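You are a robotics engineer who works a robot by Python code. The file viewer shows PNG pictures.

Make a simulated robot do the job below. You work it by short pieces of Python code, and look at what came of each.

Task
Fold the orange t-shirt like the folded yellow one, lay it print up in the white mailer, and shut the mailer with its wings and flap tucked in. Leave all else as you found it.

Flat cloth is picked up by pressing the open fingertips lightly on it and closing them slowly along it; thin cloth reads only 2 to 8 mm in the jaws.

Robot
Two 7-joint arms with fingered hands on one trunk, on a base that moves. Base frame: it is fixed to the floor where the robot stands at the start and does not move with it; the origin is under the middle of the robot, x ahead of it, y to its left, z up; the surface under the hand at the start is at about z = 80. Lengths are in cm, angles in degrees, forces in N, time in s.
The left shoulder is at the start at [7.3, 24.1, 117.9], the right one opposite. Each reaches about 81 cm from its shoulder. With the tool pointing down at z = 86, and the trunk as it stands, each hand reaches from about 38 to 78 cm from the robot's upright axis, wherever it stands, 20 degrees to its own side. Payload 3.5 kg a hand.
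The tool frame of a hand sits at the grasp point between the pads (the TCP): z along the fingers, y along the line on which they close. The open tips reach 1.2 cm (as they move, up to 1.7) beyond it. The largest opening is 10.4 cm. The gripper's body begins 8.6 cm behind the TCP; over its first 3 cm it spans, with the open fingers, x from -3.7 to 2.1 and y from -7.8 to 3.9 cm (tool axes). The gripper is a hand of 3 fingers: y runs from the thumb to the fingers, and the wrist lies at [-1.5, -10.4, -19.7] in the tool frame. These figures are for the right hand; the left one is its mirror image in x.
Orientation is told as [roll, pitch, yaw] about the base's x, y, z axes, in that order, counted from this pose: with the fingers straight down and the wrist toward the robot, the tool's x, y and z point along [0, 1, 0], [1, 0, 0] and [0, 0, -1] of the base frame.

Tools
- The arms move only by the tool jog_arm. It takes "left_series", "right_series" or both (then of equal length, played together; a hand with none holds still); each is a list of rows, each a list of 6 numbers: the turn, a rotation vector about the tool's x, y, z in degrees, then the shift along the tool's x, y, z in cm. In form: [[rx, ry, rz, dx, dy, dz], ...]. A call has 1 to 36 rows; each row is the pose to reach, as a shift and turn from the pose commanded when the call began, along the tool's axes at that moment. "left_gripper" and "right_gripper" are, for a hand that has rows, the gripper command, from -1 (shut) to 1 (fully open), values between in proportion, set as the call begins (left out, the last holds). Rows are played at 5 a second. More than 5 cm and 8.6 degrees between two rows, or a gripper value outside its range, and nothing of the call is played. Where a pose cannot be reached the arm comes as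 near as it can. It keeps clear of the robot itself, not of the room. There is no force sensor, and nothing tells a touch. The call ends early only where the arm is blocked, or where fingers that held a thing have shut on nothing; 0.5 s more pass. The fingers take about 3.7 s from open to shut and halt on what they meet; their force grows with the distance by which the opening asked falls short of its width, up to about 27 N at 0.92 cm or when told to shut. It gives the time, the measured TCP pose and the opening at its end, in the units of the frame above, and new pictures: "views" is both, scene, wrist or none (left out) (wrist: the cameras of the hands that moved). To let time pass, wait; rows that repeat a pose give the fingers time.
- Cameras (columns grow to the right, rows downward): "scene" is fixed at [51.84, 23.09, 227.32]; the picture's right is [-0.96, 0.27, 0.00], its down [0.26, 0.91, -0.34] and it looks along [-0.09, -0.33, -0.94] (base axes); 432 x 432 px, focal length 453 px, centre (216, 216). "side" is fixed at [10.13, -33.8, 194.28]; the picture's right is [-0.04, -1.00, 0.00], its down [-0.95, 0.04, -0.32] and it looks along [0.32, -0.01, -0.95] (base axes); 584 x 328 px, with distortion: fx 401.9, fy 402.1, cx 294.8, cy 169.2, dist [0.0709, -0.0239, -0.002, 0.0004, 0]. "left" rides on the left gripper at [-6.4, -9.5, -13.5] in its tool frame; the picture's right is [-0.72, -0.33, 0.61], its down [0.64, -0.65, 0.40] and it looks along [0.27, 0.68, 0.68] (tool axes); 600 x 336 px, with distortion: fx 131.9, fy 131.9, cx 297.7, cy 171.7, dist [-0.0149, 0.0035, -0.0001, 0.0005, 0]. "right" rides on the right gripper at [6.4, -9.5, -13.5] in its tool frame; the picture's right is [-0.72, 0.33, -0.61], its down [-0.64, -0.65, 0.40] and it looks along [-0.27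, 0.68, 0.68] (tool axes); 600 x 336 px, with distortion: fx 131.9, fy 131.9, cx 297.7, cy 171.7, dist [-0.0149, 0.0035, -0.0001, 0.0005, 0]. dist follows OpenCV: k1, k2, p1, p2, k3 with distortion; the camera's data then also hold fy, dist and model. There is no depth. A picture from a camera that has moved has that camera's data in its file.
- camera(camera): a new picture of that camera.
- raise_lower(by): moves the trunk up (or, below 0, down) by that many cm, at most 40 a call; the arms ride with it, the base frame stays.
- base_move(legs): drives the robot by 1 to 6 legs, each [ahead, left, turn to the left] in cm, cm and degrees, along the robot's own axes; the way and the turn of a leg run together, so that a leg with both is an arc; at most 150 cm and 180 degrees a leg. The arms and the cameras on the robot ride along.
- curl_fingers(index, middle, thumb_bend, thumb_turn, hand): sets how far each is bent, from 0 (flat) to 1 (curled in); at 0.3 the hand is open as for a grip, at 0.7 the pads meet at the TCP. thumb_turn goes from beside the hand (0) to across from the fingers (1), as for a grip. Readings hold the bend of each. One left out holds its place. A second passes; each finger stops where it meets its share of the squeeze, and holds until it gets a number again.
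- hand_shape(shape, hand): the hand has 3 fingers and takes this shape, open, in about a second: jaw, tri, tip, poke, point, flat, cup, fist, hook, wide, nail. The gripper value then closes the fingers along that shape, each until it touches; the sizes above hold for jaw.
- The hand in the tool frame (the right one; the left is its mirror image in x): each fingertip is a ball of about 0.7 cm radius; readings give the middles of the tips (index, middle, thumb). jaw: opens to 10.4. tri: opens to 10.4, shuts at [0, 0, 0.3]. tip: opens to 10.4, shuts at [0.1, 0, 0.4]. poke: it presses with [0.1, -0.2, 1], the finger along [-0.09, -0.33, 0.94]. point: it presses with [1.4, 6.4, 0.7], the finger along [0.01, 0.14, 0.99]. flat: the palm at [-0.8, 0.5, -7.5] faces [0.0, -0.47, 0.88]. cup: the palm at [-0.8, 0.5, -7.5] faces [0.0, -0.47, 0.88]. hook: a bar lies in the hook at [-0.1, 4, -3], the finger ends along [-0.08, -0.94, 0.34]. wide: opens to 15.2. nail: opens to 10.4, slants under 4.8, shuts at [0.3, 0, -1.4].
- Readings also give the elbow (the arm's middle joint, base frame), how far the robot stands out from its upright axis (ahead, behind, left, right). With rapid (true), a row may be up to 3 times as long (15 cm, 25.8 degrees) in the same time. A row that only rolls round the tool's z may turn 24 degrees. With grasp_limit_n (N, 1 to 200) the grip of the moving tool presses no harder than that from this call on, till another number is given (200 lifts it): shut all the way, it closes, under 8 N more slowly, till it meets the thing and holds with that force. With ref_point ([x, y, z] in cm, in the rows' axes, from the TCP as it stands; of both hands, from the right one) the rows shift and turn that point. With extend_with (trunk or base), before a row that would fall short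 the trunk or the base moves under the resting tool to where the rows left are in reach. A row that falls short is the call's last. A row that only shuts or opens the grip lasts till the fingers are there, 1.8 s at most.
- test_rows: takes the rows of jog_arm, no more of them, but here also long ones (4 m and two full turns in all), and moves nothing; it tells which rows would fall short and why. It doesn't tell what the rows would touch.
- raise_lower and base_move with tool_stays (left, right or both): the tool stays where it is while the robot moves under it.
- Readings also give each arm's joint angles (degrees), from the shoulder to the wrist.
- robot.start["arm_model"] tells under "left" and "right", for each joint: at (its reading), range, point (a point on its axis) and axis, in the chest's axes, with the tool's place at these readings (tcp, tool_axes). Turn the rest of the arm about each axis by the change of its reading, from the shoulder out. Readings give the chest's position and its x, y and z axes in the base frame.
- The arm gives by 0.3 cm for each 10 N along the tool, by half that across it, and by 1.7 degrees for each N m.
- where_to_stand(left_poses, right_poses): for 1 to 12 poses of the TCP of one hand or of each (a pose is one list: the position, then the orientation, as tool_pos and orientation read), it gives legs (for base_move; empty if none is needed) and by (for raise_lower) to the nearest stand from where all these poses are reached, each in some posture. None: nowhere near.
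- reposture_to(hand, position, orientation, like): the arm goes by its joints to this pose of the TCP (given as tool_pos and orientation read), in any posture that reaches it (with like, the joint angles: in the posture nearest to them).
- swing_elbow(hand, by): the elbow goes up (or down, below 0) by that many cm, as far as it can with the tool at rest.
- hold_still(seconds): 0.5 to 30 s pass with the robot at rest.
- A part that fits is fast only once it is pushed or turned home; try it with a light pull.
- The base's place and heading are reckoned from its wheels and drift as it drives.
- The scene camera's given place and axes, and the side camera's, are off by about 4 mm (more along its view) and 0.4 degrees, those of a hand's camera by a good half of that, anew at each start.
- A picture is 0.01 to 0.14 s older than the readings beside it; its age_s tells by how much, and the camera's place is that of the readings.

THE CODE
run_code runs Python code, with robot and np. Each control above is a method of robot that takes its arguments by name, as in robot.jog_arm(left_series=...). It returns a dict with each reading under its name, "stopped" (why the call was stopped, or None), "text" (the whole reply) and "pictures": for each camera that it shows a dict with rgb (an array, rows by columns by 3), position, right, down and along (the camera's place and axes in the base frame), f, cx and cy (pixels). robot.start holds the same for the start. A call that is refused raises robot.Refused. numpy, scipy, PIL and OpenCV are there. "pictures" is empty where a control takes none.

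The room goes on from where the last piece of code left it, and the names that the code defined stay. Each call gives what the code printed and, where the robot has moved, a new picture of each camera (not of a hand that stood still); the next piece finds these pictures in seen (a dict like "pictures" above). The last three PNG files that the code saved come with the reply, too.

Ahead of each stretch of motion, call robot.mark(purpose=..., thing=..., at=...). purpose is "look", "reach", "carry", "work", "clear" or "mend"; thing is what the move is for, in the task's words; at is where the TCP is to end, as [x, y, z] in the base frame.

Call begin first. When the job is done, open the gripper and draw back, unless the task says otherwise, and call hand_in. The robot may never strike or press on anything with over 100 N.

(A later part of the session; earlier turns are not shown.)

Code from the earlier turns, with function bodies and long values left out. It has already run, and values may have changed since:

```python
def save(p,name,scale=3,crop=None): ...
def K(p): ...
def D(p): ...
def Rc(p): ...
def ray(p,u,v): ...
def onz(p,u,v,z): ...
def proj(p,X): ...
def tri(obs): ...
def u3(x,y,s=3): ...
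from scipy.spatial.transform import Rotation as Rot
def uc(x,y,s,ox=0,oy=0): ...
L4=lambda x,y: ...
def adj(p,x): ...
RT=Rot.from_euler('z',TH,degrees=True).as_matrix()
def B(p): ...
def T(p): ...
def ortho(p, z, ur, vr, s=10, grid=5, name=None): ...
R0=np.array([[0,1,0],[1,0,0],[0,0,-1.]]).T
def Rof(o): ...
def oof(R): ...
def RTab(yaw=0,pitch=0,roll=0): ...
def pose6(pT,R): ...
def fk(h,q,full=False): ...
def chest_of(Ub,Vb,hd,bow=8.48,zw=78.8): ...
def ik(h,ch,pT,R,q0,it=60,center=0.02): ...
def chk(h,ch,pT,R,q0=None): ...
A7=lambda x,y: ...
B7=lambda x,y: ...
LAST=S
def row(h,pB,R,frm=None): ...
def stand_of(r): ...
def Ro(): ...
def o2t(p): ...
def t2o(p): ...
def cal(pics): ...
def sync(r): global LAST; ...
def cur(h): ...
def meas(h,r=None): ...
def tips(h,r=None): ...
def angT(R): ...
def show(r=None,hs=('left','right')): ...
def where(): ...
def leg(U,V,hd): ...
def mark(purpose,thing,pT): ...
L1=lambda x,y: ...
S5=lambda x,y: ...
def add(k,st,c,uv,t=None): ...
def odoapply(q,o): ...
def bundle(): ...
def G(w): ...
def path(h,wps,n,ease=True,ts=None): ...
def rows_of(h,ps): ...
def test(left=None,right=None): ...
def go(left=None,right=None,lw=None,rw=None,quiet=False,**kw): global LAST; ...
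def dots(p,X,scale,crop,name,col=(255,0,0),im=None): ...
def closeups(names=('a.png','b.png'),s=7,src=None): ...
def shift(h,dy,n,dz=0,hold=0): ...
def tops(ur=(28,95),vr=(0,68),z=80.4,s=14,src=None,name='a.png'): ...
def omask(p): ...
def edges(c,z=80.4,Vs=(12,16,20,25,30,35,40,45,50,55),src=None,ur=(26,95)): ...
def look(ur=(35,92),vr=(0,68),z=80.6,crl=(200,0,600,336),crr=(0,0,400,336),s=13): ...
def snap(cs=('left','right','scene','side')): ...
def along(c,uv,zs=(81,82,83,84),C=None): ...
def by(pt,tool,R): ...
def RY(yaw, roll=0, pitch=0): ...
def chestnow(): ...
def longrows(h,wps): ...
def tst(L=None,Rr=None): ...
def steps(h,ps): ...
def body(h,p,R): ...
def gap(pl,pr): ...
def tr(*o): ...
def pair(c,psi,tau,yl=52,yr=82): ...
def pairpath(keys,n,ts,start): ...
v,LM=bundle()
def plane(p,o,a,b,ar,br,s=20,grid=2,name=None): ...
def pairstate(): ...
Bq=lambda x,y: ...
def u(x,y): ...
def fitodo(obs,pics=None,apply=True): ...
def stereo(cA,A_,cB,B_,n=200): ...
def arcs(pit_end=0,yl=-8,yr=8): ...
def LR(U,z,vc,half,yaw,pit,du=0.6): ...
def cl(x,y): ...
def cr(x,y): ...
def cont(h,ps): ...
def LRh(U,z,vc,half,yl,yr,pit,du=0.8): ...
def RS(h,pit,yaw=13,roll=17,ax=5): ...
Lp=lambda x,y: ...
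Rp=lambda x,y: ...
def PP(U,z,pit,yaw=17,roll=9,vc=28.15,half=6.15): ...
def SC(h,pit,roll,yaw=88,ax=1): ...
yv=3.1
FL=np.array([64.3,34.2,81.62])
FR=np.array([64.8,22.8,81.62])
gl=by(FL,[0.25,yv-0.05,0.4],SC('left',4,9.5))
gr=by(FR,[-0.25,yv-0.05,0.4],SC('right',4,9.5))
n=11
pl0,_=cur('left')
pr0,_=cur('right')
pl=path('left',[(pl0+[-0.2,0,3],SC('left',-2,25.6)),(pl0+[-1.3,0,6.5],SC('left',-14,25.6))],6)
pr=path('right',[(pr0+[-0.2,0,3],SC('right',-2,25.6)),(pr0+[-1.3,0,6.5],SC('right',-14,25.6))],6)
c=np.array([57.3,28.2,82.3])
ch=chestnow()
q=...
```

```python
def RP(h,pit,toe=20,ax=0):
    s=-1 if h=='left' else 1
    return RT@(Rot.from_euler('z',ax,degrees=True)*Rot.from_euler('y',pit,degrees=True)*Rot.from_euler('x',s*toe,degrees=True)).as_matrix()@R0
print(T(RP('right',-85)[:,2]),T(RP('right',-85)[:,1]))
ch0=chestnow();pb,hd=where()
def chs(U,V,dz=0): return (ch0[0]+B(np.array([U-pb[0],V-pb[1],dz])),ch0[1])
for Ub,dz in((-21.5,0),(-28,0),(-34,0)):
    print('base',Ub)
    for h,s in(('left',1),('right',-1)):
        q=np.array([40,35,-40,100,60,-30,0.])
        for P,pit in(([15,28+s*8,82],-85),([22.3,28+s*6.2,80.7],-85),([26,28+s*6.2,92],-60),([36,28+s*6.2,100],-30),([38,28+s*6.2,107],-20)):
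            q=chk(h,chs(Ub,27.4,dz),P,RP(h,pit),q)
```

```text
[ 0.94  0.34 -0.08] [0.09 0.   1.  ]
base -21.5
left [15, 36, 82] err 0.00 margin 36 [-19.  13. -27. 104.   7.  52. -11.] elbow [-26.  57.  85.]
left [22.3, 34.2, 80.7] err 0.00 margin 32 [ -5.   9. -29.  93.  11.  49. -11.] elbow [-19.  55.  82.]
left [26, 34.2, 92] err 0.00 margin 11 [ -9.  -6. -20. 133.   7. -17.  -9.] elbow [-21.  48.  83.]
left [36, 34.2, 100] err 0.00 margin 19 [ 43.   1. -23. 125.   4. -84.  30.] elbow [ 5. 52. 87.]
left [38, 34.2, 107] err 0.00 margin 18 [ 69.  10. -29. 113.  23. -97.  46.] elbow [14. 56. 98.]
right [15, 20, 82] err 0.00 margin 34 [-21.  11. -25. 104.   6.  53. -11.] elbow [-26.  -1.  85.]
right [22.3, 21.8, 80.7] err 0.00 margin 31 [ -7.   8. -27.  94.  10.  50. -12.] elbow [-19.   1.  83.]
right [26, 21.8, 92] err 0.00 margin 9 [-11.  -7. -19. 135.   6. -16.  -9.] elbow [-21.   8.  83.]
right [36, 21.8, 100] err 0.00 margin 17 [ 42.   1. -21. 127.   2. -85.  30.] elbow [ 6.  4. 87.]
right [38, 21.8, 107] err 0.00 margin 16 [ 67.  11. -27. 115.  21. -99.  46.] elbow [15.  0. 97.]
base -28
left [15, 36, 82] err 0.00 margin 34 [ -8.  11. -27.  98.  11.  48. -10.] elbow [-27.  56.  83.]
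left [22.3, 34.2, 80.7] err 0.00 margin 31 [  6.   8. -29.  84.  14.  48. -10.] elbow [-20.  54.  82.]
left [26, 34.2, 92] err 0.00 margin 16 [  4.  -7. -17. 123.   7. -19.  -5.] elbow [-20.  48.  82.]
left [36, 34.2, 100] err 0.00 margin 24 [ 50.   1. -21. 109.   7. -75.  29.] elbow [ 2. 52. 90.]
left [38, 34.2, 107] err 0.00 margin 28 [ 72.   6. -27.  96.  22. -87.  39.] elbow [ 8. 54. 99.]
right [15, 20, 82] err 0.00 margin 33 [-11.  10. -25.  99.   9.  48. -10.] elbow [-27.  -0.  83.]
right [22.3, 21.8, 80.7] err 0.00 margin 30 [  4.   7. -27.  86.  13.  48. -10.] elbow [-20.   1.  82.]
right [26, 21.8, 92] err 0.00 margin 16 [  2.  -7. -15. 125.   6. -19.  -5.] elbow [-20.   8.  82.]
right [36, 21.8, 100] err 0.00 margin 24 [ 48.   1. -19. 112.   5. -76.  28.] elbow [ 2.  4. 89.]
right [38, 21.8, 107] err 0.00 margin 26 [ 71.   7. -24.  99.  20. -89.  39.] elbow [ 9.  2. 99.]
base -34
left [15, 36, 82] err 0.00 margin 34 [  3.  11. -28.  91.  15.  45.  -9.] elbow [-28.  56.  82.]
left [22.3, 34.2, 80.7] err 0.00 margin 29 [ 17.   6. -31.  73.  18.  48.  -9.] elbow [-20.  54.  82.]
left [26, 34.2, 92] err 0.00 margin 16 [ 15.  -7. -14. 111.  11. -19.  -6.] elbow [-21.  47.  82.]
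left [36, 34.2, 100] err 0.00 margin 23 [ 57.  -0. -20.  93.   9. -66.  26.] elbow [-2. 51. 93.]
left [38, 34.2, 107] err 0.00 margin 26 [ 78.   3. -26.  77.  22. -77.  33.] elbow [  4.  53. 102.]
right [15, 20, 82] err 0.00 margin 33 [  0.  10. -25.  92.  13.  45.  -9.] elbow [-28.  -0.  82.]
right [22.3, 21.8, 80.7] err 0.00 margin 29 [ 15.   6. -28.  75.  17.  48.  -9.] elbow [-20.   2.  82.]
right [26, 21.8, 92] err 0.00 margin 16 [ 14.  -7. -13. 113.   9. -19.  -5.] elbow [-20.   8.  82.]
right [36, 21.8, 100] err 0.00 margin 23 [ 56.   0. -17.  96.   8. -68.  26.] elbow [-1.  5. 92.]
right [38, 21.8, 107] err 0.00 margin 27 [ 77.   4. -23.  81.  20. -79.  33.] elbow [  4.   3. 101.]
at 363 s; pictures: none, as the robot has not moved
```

```python
Lq=np.array([64.1,35.5,82.3]);Rq=np.array([64.6,21.5,82.3])
pl=path('left',[(Lq+[-0.3,0,2.5],SC('left',-3,25.6)),(Lq,SC('left',3,24))],5);pr=path('right',[(Rq+[-0.3,0,2.5],SC('right',-3,25.6)),(Rq,SC('right',3,24))],5)
mark('work','orange t-shirt hem: lay back',Lq)
go(pl,pr,quiet=True)
pl=path('left',[(Lq+[0,0.6,0.25],SC('left',3,23)),(Lq+[0,2.2,1.6],SC('left',2,19)),(Lq+[-1,5,6],SC('left',0,14,78)),([54,50,93],SC('left',0,10,55)),([50,54,95],SC('left',-8,10,35))],16,ts=np.array([2.5,5,8,13,16.]),ease=False)
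c=np.array([57.3,28.2,82.3])
pr=path('right',[(Rq+[0,-0.6,0.25],SC('right',3,23)),(Rq+[0,-2.2,1.6],SC('right',2,19)),(Rq+[-1,-1,5.5],SC('right',0,12,98)),(c+[1,-1.5,5.5],RY(128,2,0)),(c+[0,0,4.5],RY(140,0,0))],16,ts=np.array([2.5,5,8,13,16.]),ease=False)
print(gap(pl,pr),steps('left',pl),steps('right',pr))
if test(pl,pr):
    mark('reach','orange t-shirt: middle of the bundle',c)
    go(pl,pr,5.5,10.2)
    seen=snap();C=cal(seen)
    save(seen['right'],'R.png',2); save(seen['left'],'L.png',2)
    tops((35,80),(8,48),81,16,name='tops.png')
```

```text
[ 7.6  8.1  8.9 10.1 11.1 11.4 11.7 12.  12.6 12.9 13.4 14.1 15.1 16.3 17.6 19.2] (np.float64(3.21), np.float64(8.08)) (np.float64(2.03), np.float64(6.89))
['every row is in reach']
t 368.4 stopped None chest z 112.21
left at [49.88 53.99 95.03] rpy [ -3.9 -12.1 -32.7] lag [-0.12 -0.01  0.03] w 5.55 bend [0.49, 0.49, 0.49, 1.0] elbow [ 18.  81. 109.] q [ 58.  83. -43. 131.  80. -47.  15.]
    tips tool [[-0.56, 3.49, 0.43], [1.1, 3.37, 0.42], [-0.04, -3.7, 0.24]] table [[52.5, 51.6, 95.38], [53.31, 53.05, 95.25], [46.84, 55.87, 94.02]]
right at [57.36 28.17 86.83] rpy [  0.    0.1 140. ] lag [ 0.06 -0.03  0.03] w 9.81 bend [0.3, 0.31, 0.34, 0.97] elbow [ 43.   7. 106.] q [  88.    0.  -68.   42.  101. -100.  -96.]
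    tips tool [[0.53, 5.75, 0.35], [-1.15, 5.79, 0.36], [-0.03, -5.93, 0.22]] table [[52.61, 31.46, 86.47], [53.66, 32.77, 86.46], [61.92, 24.37, 86.62]]
at 368 s; pictures: scene, right, left, side, R.png, L.png, tops.png
```

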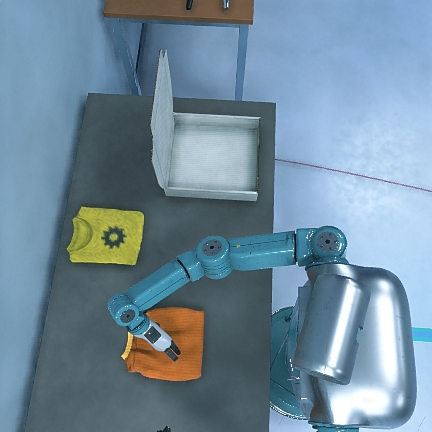

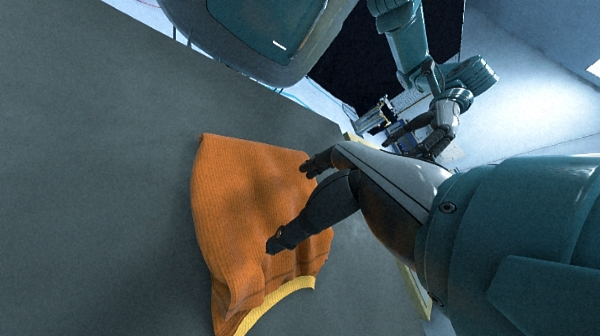

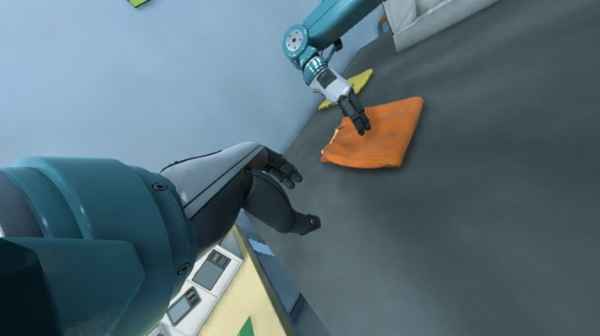

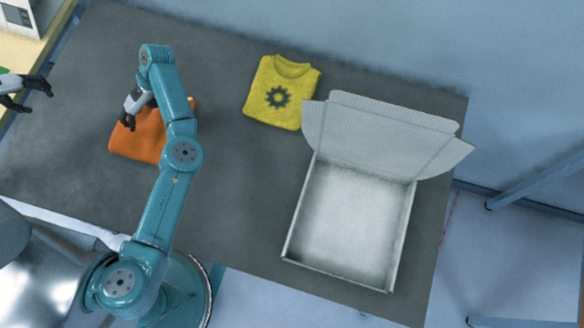

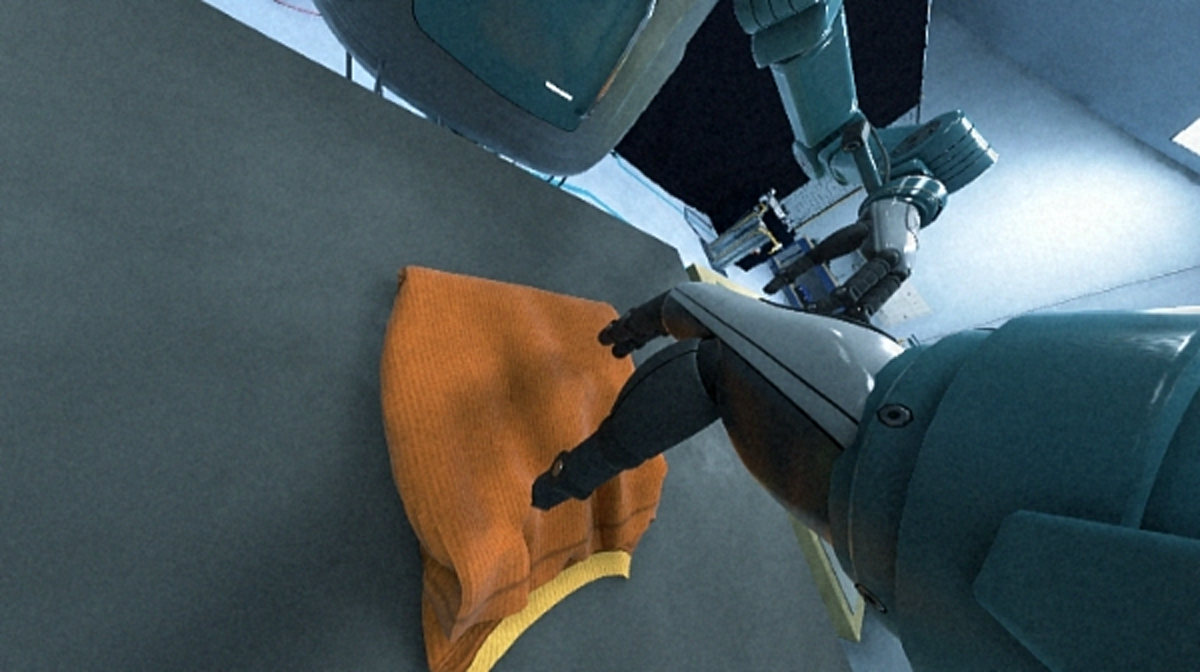

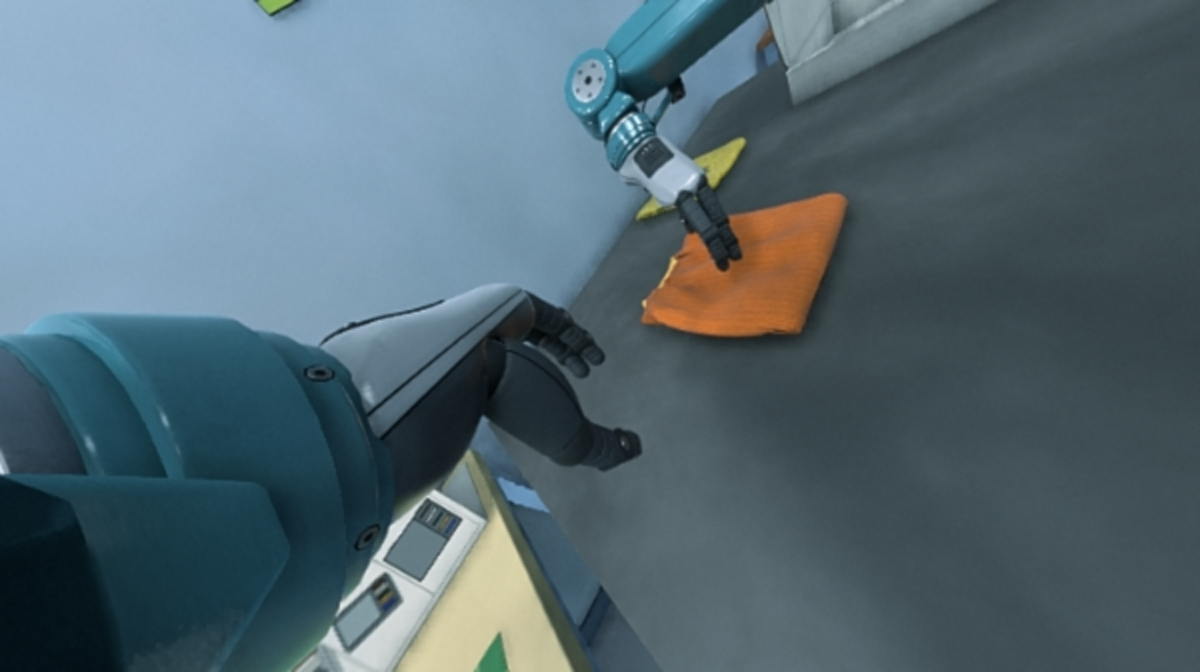

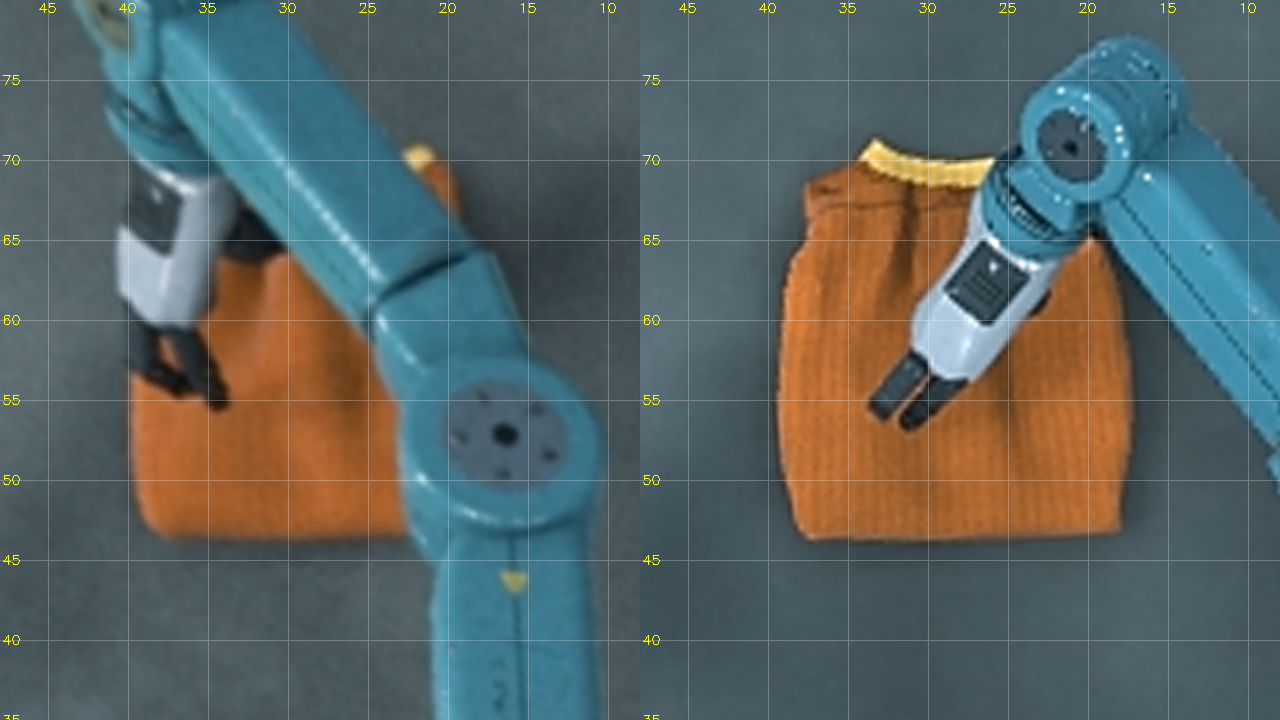

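```python
c=np.array([57.0,28.2,82.12])
pr=path('right',[(c,RY(140,0,0))],4)
ys=140-np.array([3,8,15,22.5,30,37.5,45,52.5,60])
pr+=[(c,RY(y,0,0)) for y in ys]
if test(None,pr):
    mark('work','orange t-shirt: turn the bundle collar toward me',c)
    go(None,pr)
    seen=snap();C=cal(seen)
    save(seen['right'],'R.png',2); save(seen['left'],'L.png',3,(250,60,480,240))
    tops((35,80),(8,48),81,16,name='tops.png')
```

```text
['every row is in reach']
t 371.6 stopped None chest z 112.27
right at [57.02 28.21 82.25] rpy [-0.1  0.1 80.1] lag [0.02 0.01 0.13] w 9.48 bend [0.3, 0.31, 0.36, 0.97] elbow [ 40.  -5. 100.] q [ 76.  23. -71.  86.  79. -62. -23.]
    tips tool [[0.53, 5.75, 0.35], [-1.15, 5.79, 0.36], [0.09, -5.38, 0.27]] table [[57.49, 33.97, 81.89], [59.15, 33.72, 81.88], [56.0, 22.93, 81.99]]
at 373 s; pictures: scene, right, side, R.png, L.png, tops.png
```

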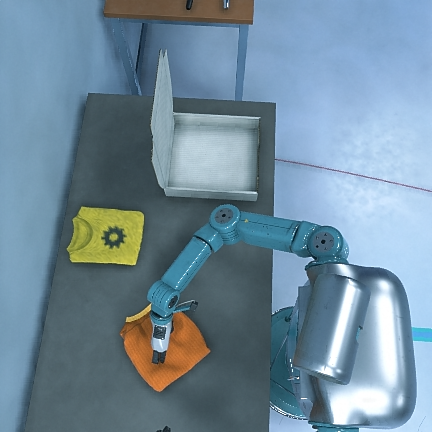

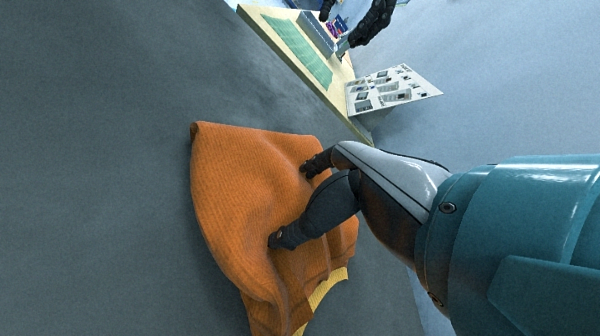

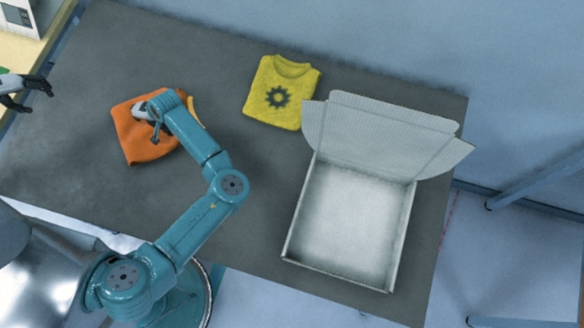

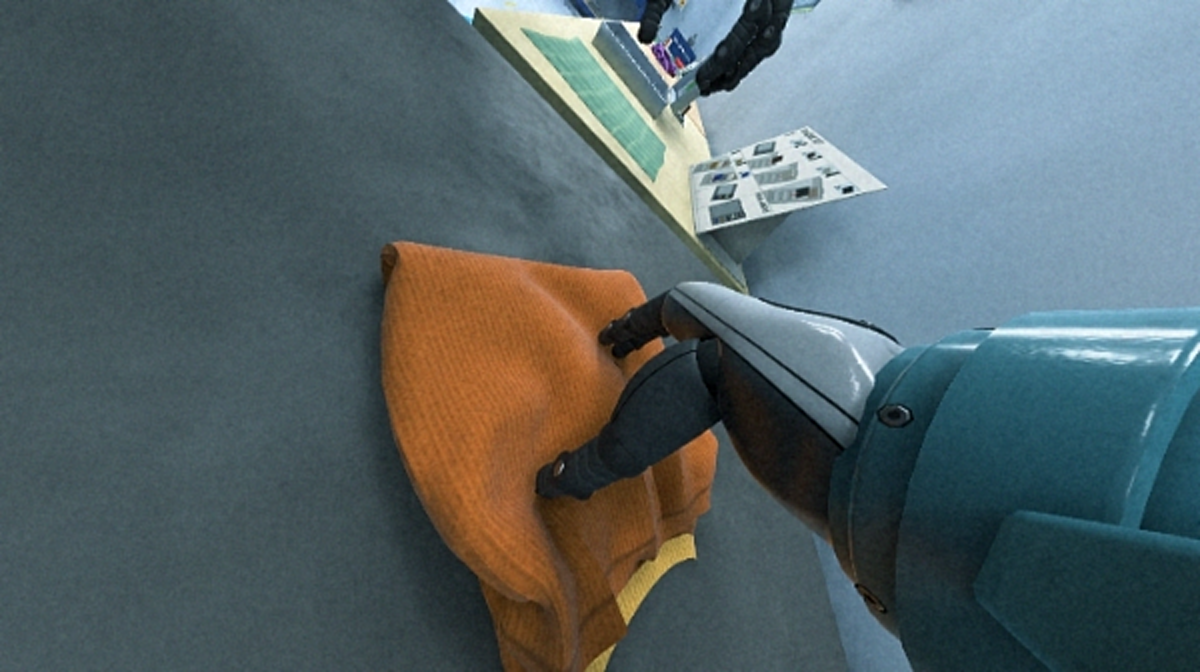

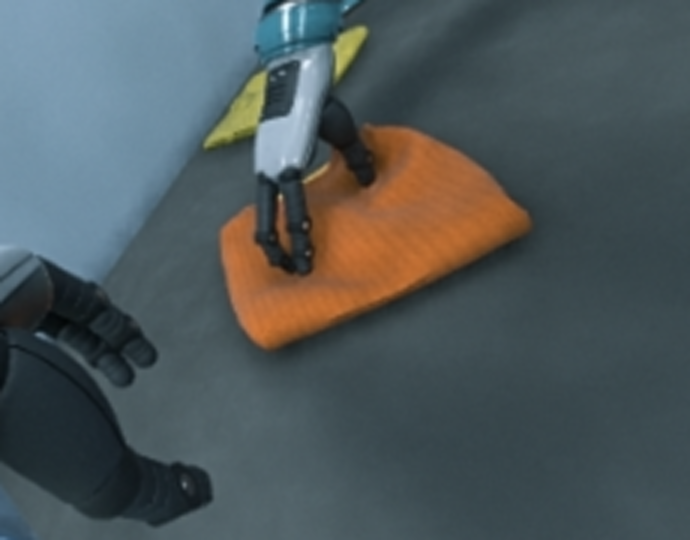

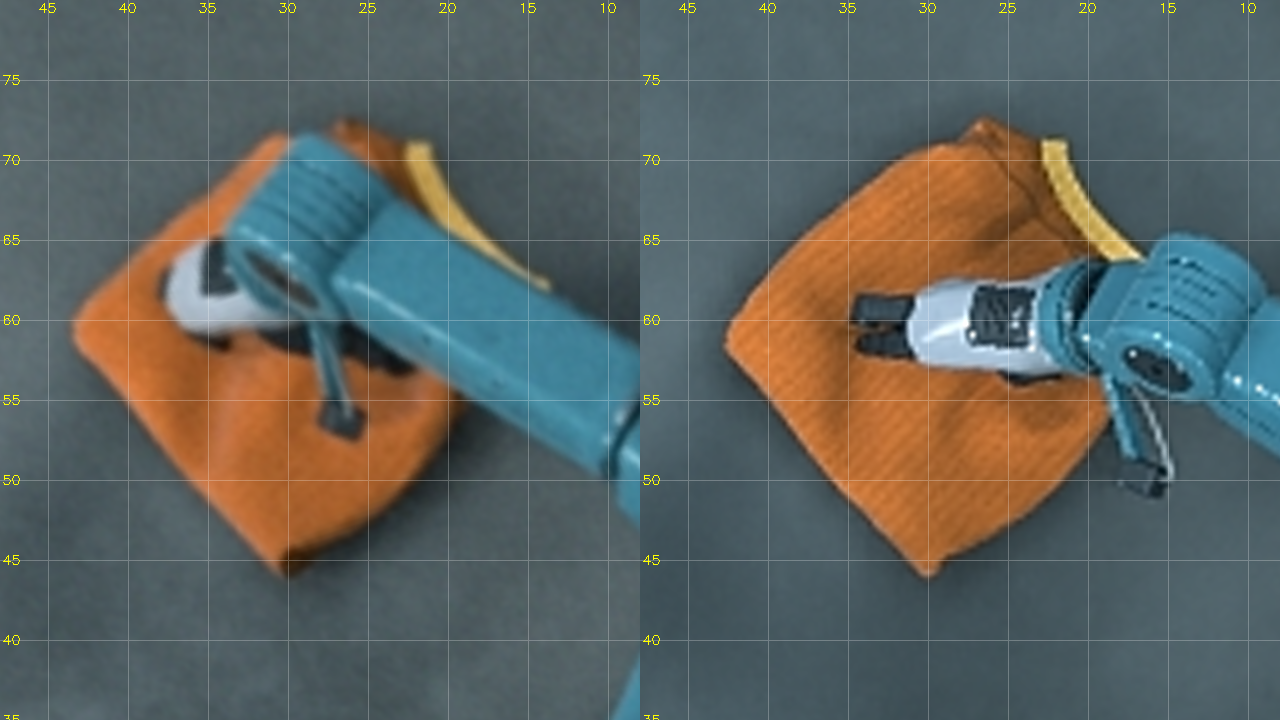

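```python
c=np.array([57.0,28.2,82.02])
ys=80-np.concatenate([[4],np.arange(11,132,7.5),[135,137]])
pr=[(c,RY(y,0,0)) for y in ys]
print(gap([cur('left')]*len(pr),pr).min(),steps('right',pr),len(pr))
if test(None,pr):
    go(None,pr)
    seen=snap();C=cal(seen)
    save(seen['right'],'R.png',2); save(seen['left'],'L.png',3,(250,60,480,240))
    tops((35,80),(8,48),81,16,name='tops.png')
```

```text
9.8 (np.float64(0.1), np.float64(7.5)) 20
['every row is in reach']
t 379.9 stopped None chest z 112.31
right at [57.03 28.15 82.08] rpy [  0.2  -0.1 -57. ] lag [ 0.03 -0.05  0.06] w 9.12 bend [0.3, 0.31, 0.38, 0.97] elbow [ 42.   9. 103.] q [  84.   -4.  -87.   74.   44. -115.  130.]
    tips tool [[0.53, 5.75, 0.35], [-1.15, 5.79, 0.36], [0.1, -5.28, 0.17]] table [[60.61, 23.61, 81.74], [59.22, 22.66, 81.73], [54.24, 32.63, 81.9]]
at 381 s; pictures: scene, right, side, R.png, L.png, tops.png
```

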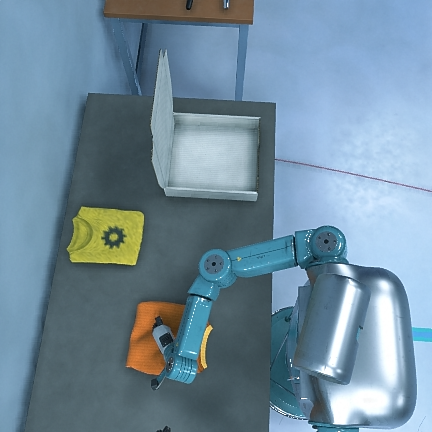

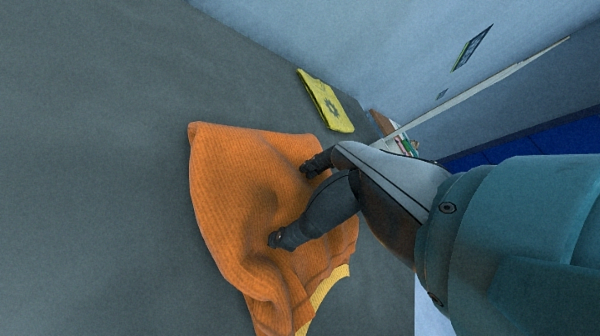

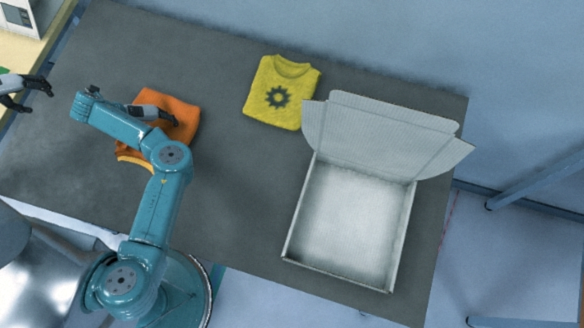

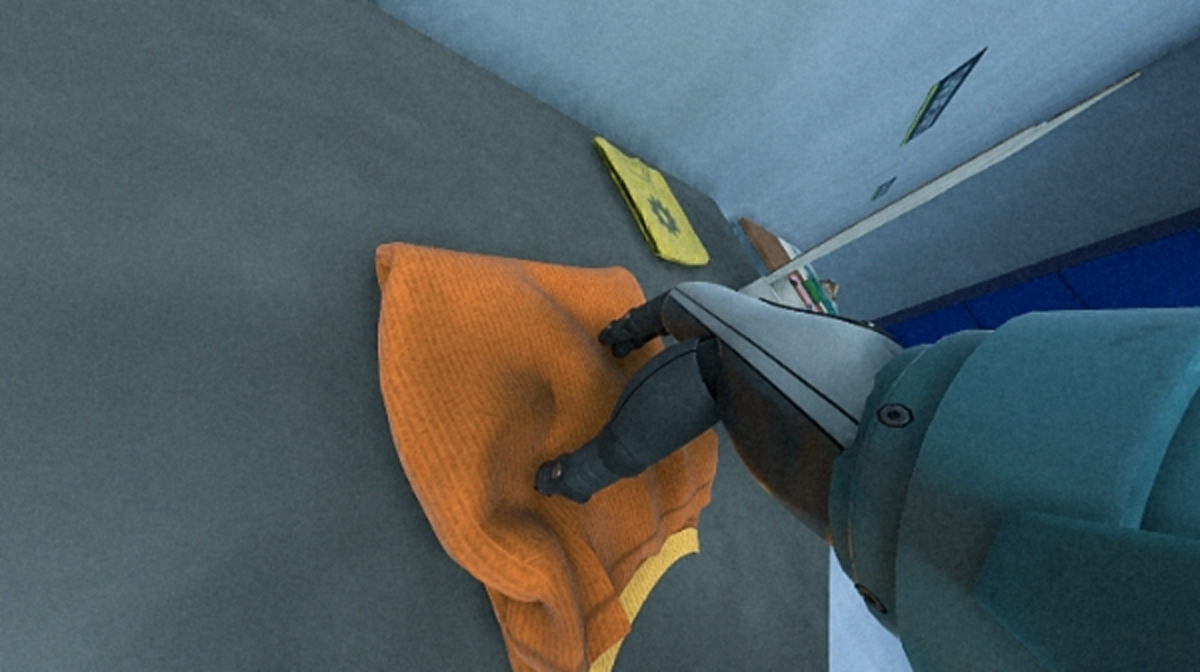

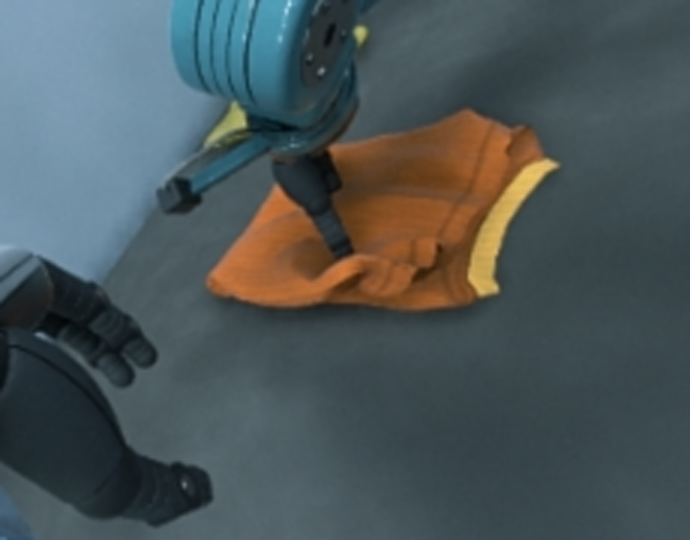

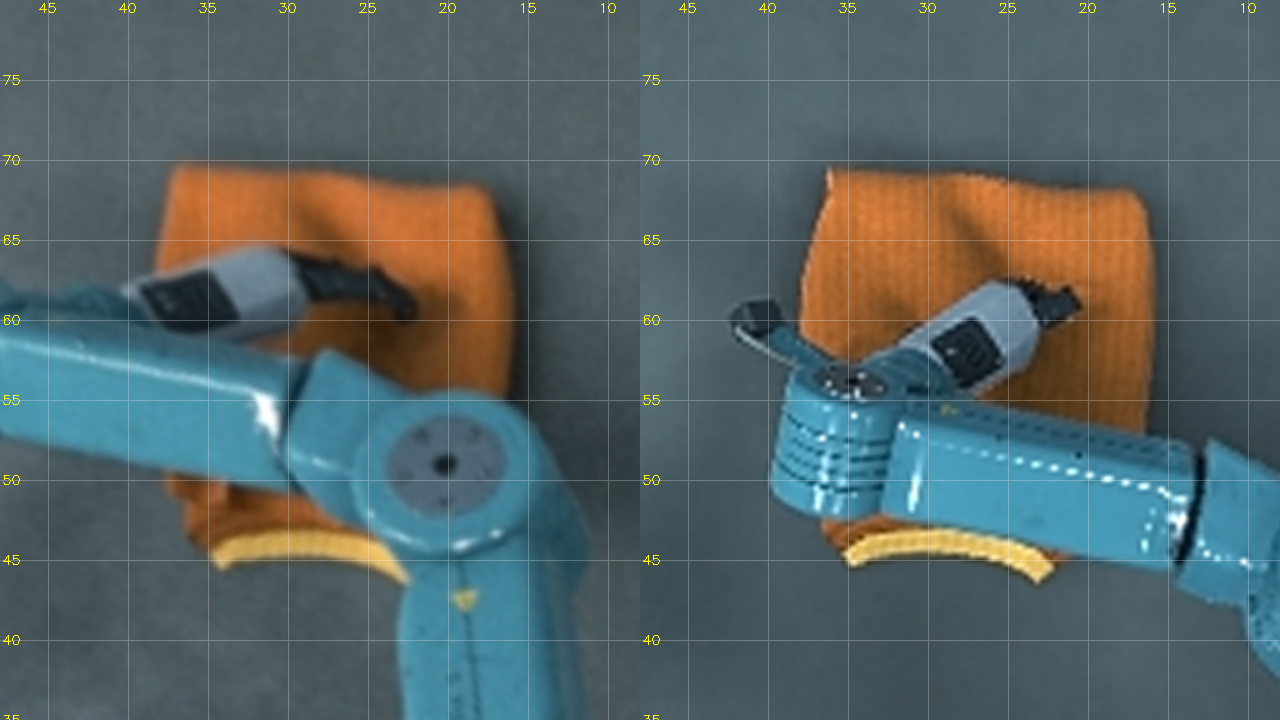

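```python
go(None,[(c,RY(-54.5,0,0)),(c,RY(-52,0,0))],quiet=True)
mark('work','orange t-shirt: slide the collar end past the table edge',[32.3,28.2,82])
p,hd=where();lg=leg(p[0]-24.8,p[1],hd);print(lg)
r=robot.base_move(legs=[lg]);sync(r);show();print(where())
seen=snap();C=cal(seen)
save(seen['right'],'R.png',2); save(seen['left'],'L.png',3,(250,60,480,240))
tops((10,55),(8,48),81,16,name='tops.png')
```

```text
[-24.794743366579777, 0.5105892531655265, 0.0]
t 393.2 stopped None chest z 112.33
left at [25.09 53.93 95.05] rpy [ -3.9 -12.  -32.6] lag [0. 0. 0.] w 5.55 bend [0.49, 0.49, 0.49, 1.0] elbow [ -7.  81. 109.] q [ 58.  82. -43. 130.  80. -47.  15.]
    tips tool [[-0.56, 3.49, 0.43], [1.1, 3.37, 0.42], [-0.04, -3.7, 0.24]] table [[27.72, 51.55, 95.39], [28.53, 53.0, 95.27], [22.06, 55.81, 94.05]]
right at [32.3  28.16 82.12] rpy [ -0.1   0.  -51.9] lag [0. 0. 0.] w 9.21 bend [0.3, 0.31, 0.38, 0.97] elbow [ 18.   8. 104.] q [  86.   -3.  -90.   77.   46. -112.  128.]
    tips tool [[0.53, 5.75, 0.35], [-1.15, 5.79, 0.36], [0.1, -5.28, 0.17]] table [[36.26, 23.96, 81.77], [34.97, 22.89, 81.76], [29.12, 32.37, 81.95]]
(array([-20.67,  27.28]), np.float64(1.279704693227334))
at 395 s; pictures: scene, right, left, side, R.png, L.png, tops.png
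```

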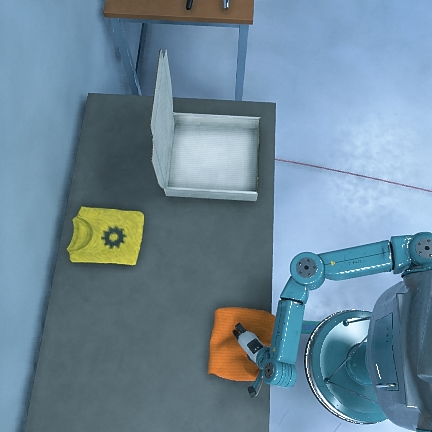

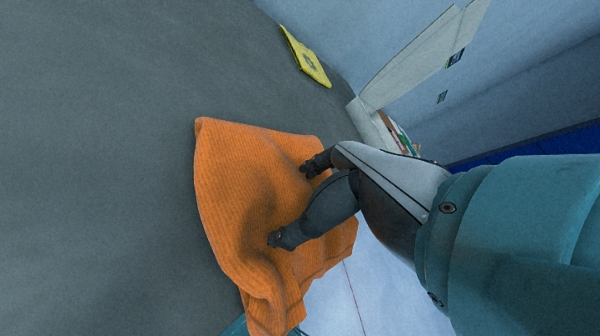

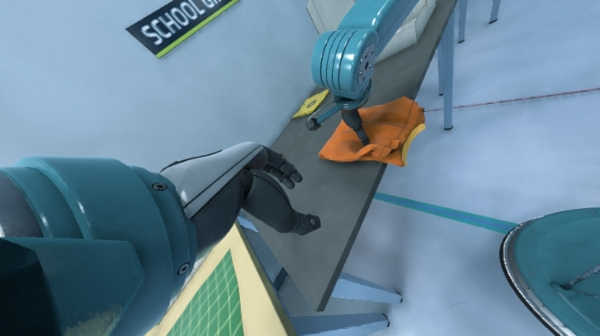

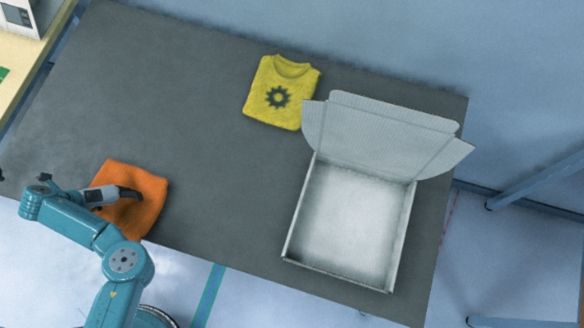

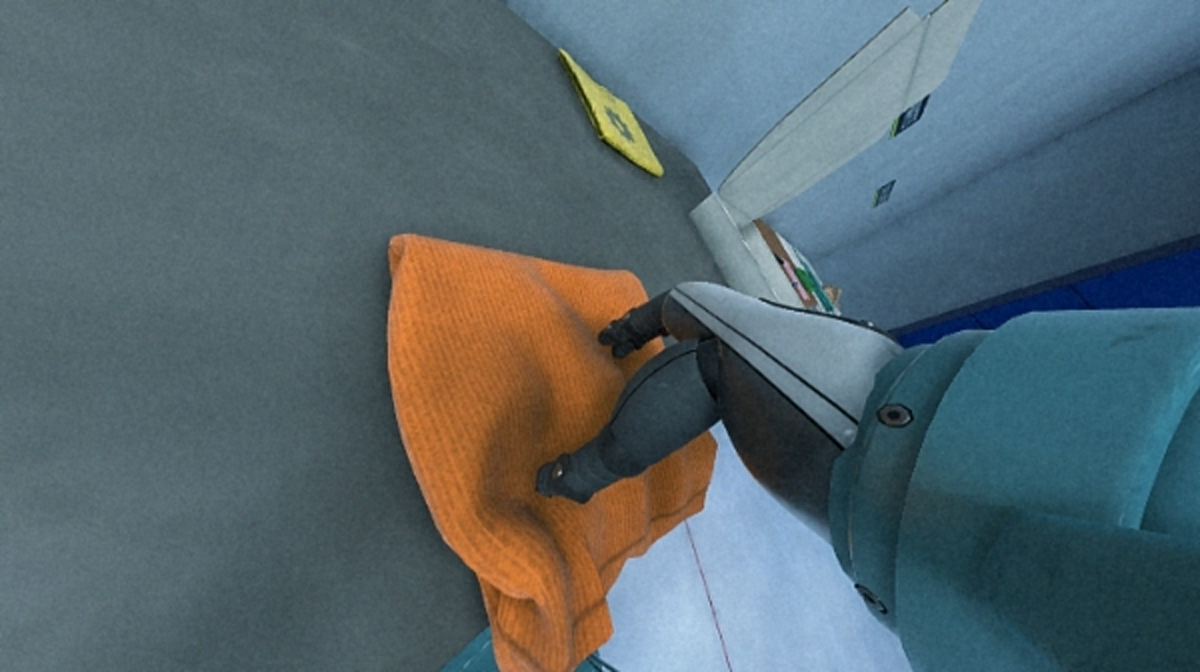

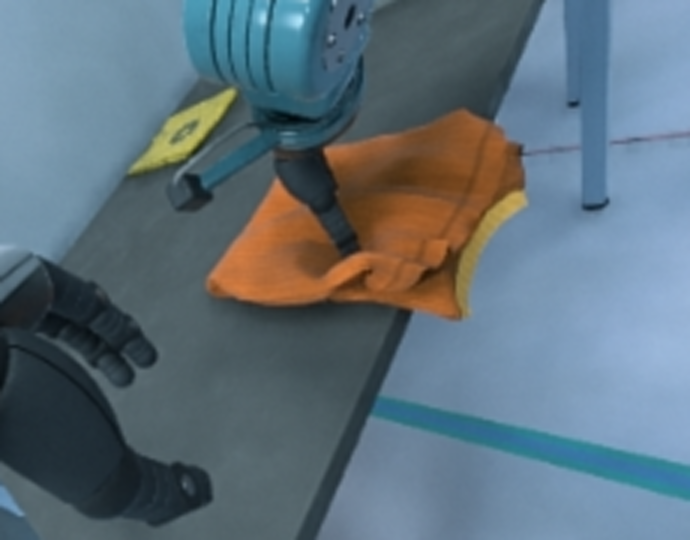

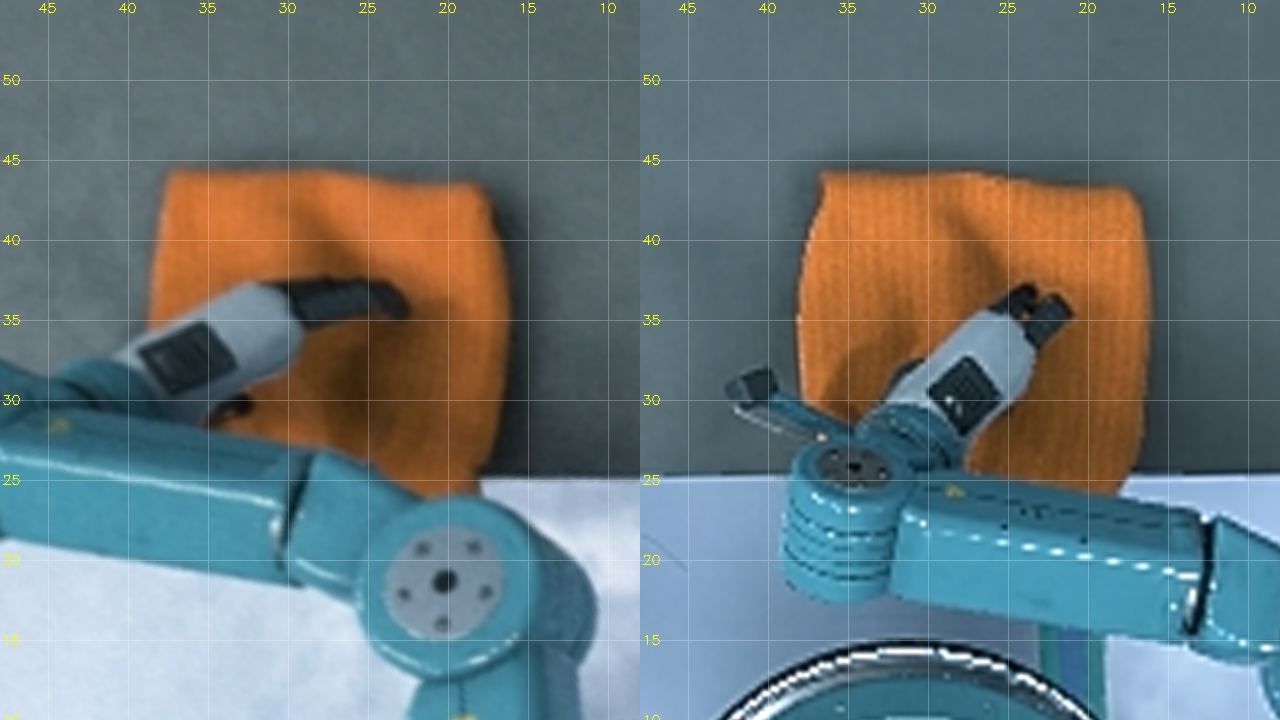

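```python
print(LM)
X=np.array(list(LM.values()))
E=np.array([[25.1,v,80] for v in range(-60,70,10)])
dots(C['right'],np.vstack([X,E]),4,(260,0,520,200),'R.png')
dots(C['left'],np.vstack([X,E]),4,(270,0,500,330),'L.png')
```

```text
{'hemfar': array([78.25, 10.01, 80.25]), 'hemnear': array([42.07, 10.02, 80.15]), 'fsl': array([82.19, 37.82, 80.3 ]), 'fst': array([88.5 , 48.01, 80.24]), 'nsl': array([38.07, 37.77, 80.2 ]), 'nst': array([31.87, 47.93, 80.09]), 'tfr': array([ 97.08, -61.91,  79.81]), 'gear': array([78.75, -4.54, 81.29]), 'bfl': array([ 31.3 , -21.35,  86.5 ]), 'bbl': array([ 62.68, -21.39,  86.59]), 'bbr': array([ 62.66, -51.09,  86.37]), 'npit': array([41.7 , 38.95, 80.35]), 'nsh': array([44.52, 55.34, 80.19]), 'fpit': array([78.57, 39.13, 80.13]), 'tnr': array([ 25.18, -62.11,  79.82]), 'wingL': array([ 62.71, -17.14, 114.94]), 'wingR': array([ 62.56, -55.14, 115.07]), 'lidL': array([ 62.72, -22.5 , 117.54]), 'lidR': array([ 62.75, -49.91, 117.65]), 'bfr': array([ 31.31, -51.18,  86.44])}
at 395 s; pictures: R.png, L.png
```

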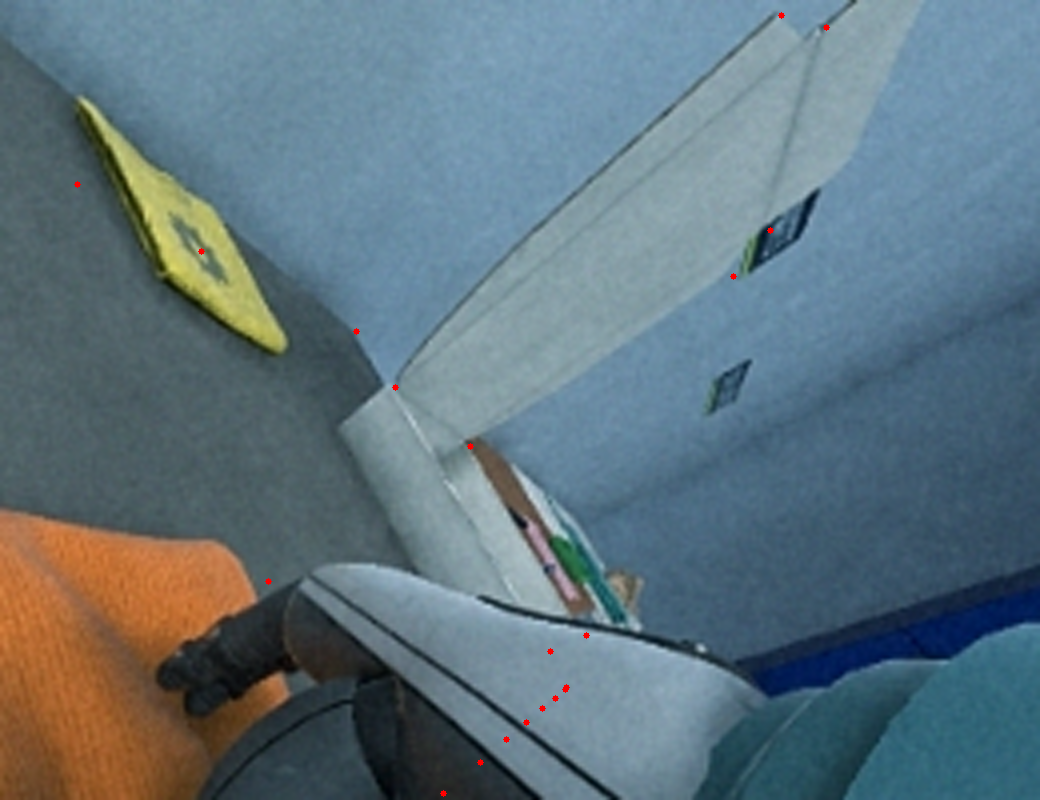

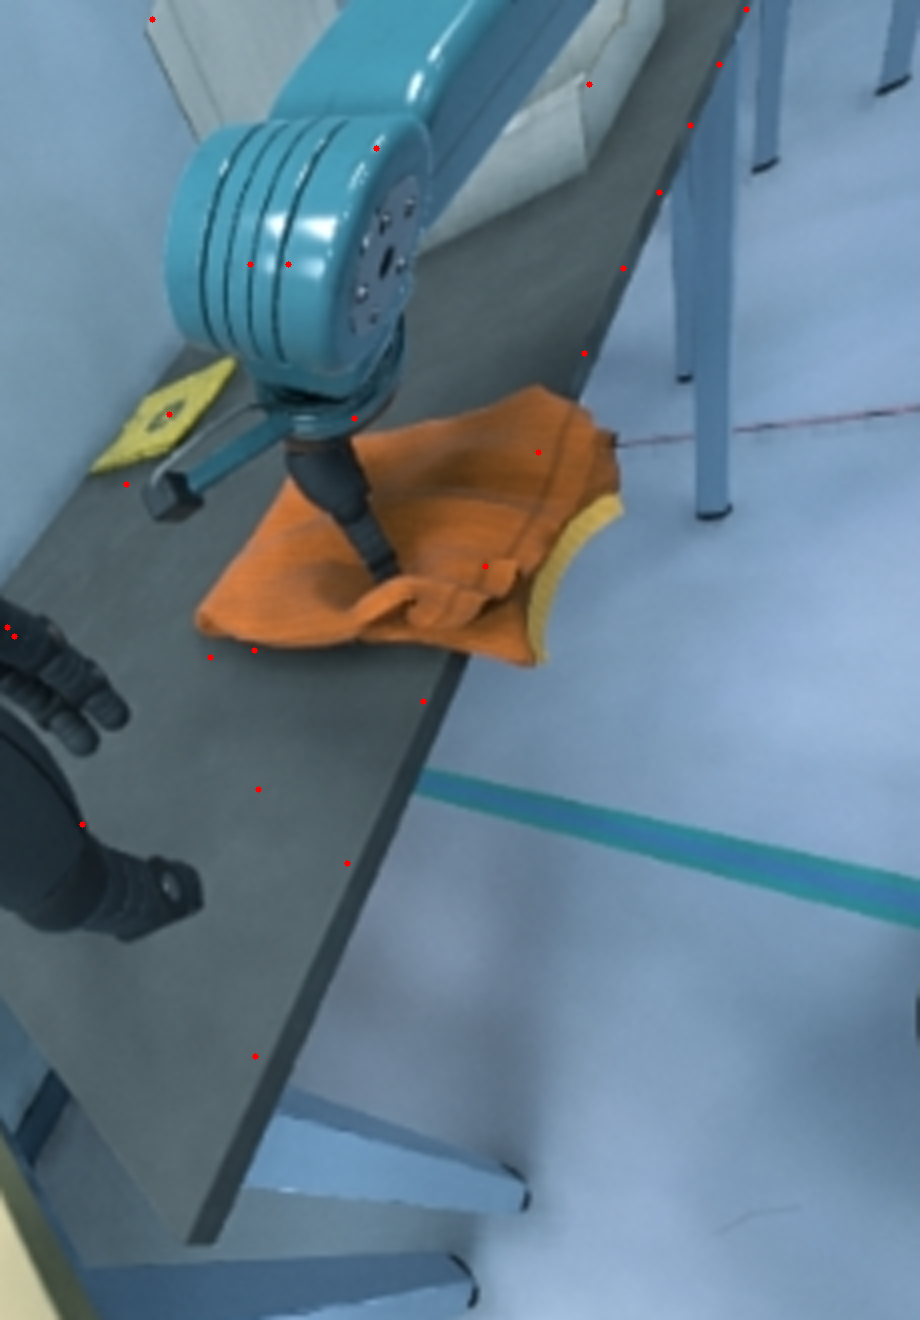

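```python
R4=lambda x,y:uc(x,y,4,260,0);L4=lambda x,y:uc(x,y,4,270,0)
fitodo([('gear','right',R4(197,248)),('bbl','right',R4(391,384)),('wingL','right',R4(778,15)),('bfl','left',L4(584,72)),('wingL','left',L4(145,28)),('gear','left',L4(166,416))])
C=cal(seen);print(where());show()
for x,y in((188,1240),(350,860),(447,655),(572,385),(680,140)): along('left',L4(x,y),[79.9],C=C)
for n,(x,y) in dict(shoulder=(530,665),collarL=(546,660),collarR=(624,513),shR=(612,433),hemL=(515,570),hemR=(595,420)).items(): print(n);along('left',L4(x,y),[76,78,80,82],C=C)
```

```text
[-0.01 -0.34  0.28] [ 1.43  2.45 -2.49] [ 0.2  0.4  0.4 -0.4 -0.2 -0.8  0.1  2.2  1.1 -1.3  0.3  0.1  0.4  0.8 -0.8]
(array([-18.88,  31.36]), np.float64(-1.4910022501869271))
t 393.2 stopped None chest z 112.33
left at [28.12 55.77 95.05] rpy [ -3.9 -12.  -35.4] lag [0. 0. 0.] w 5.55 bend [0.49, 0.49, 0.49, 1.0] elbow [ -3.  85. 109.] q [ 58.  82. -43. 130.  80. -47.  15.]
    tips tool [[-0.56, 3.49, 0.43], [1.1, 3.37, 0.42], [-0.04, -3.7, 0.24]] table [[30.63, 53.26, 95.39], [31.51, 54.67, 95.27], [25.18, 57.79, 94.05]]
right at [34.07 29.68 82.12] rpy [ -0.1   0.  -54.7] lag [0. 0. 0.] w 9.21 bend [0.3, 0.31, 0.38, 0.97] elbow [ 19.  11. 104.] q [  86.   -3.  -90.   77.   46. -112.  128.]
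    tips tool [[0.53, 5.75, 0.35], [-1.15, 5.79, 0.36], [0.1, -5.28, 0.17]] table [[37.83, 25.29, 81.77], [36.48, 24.29, 81.76], [31.1, 34.04, 81.95]]
left [316.6 309.6] [[28.1, 69.2, 79.9]]
left [357.1 214.6] [[27.9, 51.6, 79.9]]
left [381.4 163.4] [[27.2, 38.5, 79.9]]
left [412.6  95.9] [[26.0, 15.2, 79.9]]
left [439.6  34.6] [[24.9, -16.4, 79.9]]
shoulder
left [402.1 165.9] [[24.4, 36.1, 76.0], [23.8, 37.6, 78.0], [23.2, 39.0, 80.0], [22.6, 40.5, 82.0]]
collarL
left [406.1 164.6] [[23.8, 35.7, 76.0], [23.2, 37.2, 78.0], [22.6, 38.7, 80.0], [22.0, 40.1, 82.0]]
collarR
left [425.6 127.9] [[22.3, 24.2, 76.0], [21.8, 26.5, 78.0], [21.3, 28.7, 80.0], [20.8, 30.9, 82.0]]
shR
left [422.6 107.9] [[24.1, 16.1, 76.0], [23.5, 18.8, 78.0], [22.9, 21.5, 80.0], [22.4, 24.3, 82.0]]
hemL
left [398.4 142.1] [[26.9, 28.5, 76.0], [26.1, 30.4, 78.0], [25.4, 32.3, 80.0], [24.6, 34.3, 82.0]]
hemR
left [418.4 104.6] [[25.4, 14.1, 76.0], [24.7, 17.0, 78.0], [24.0, 19.9, 80.0], [23.3, 22.7, 82.0]]
at 395 s; pictures: none, as the robot has not moved
```

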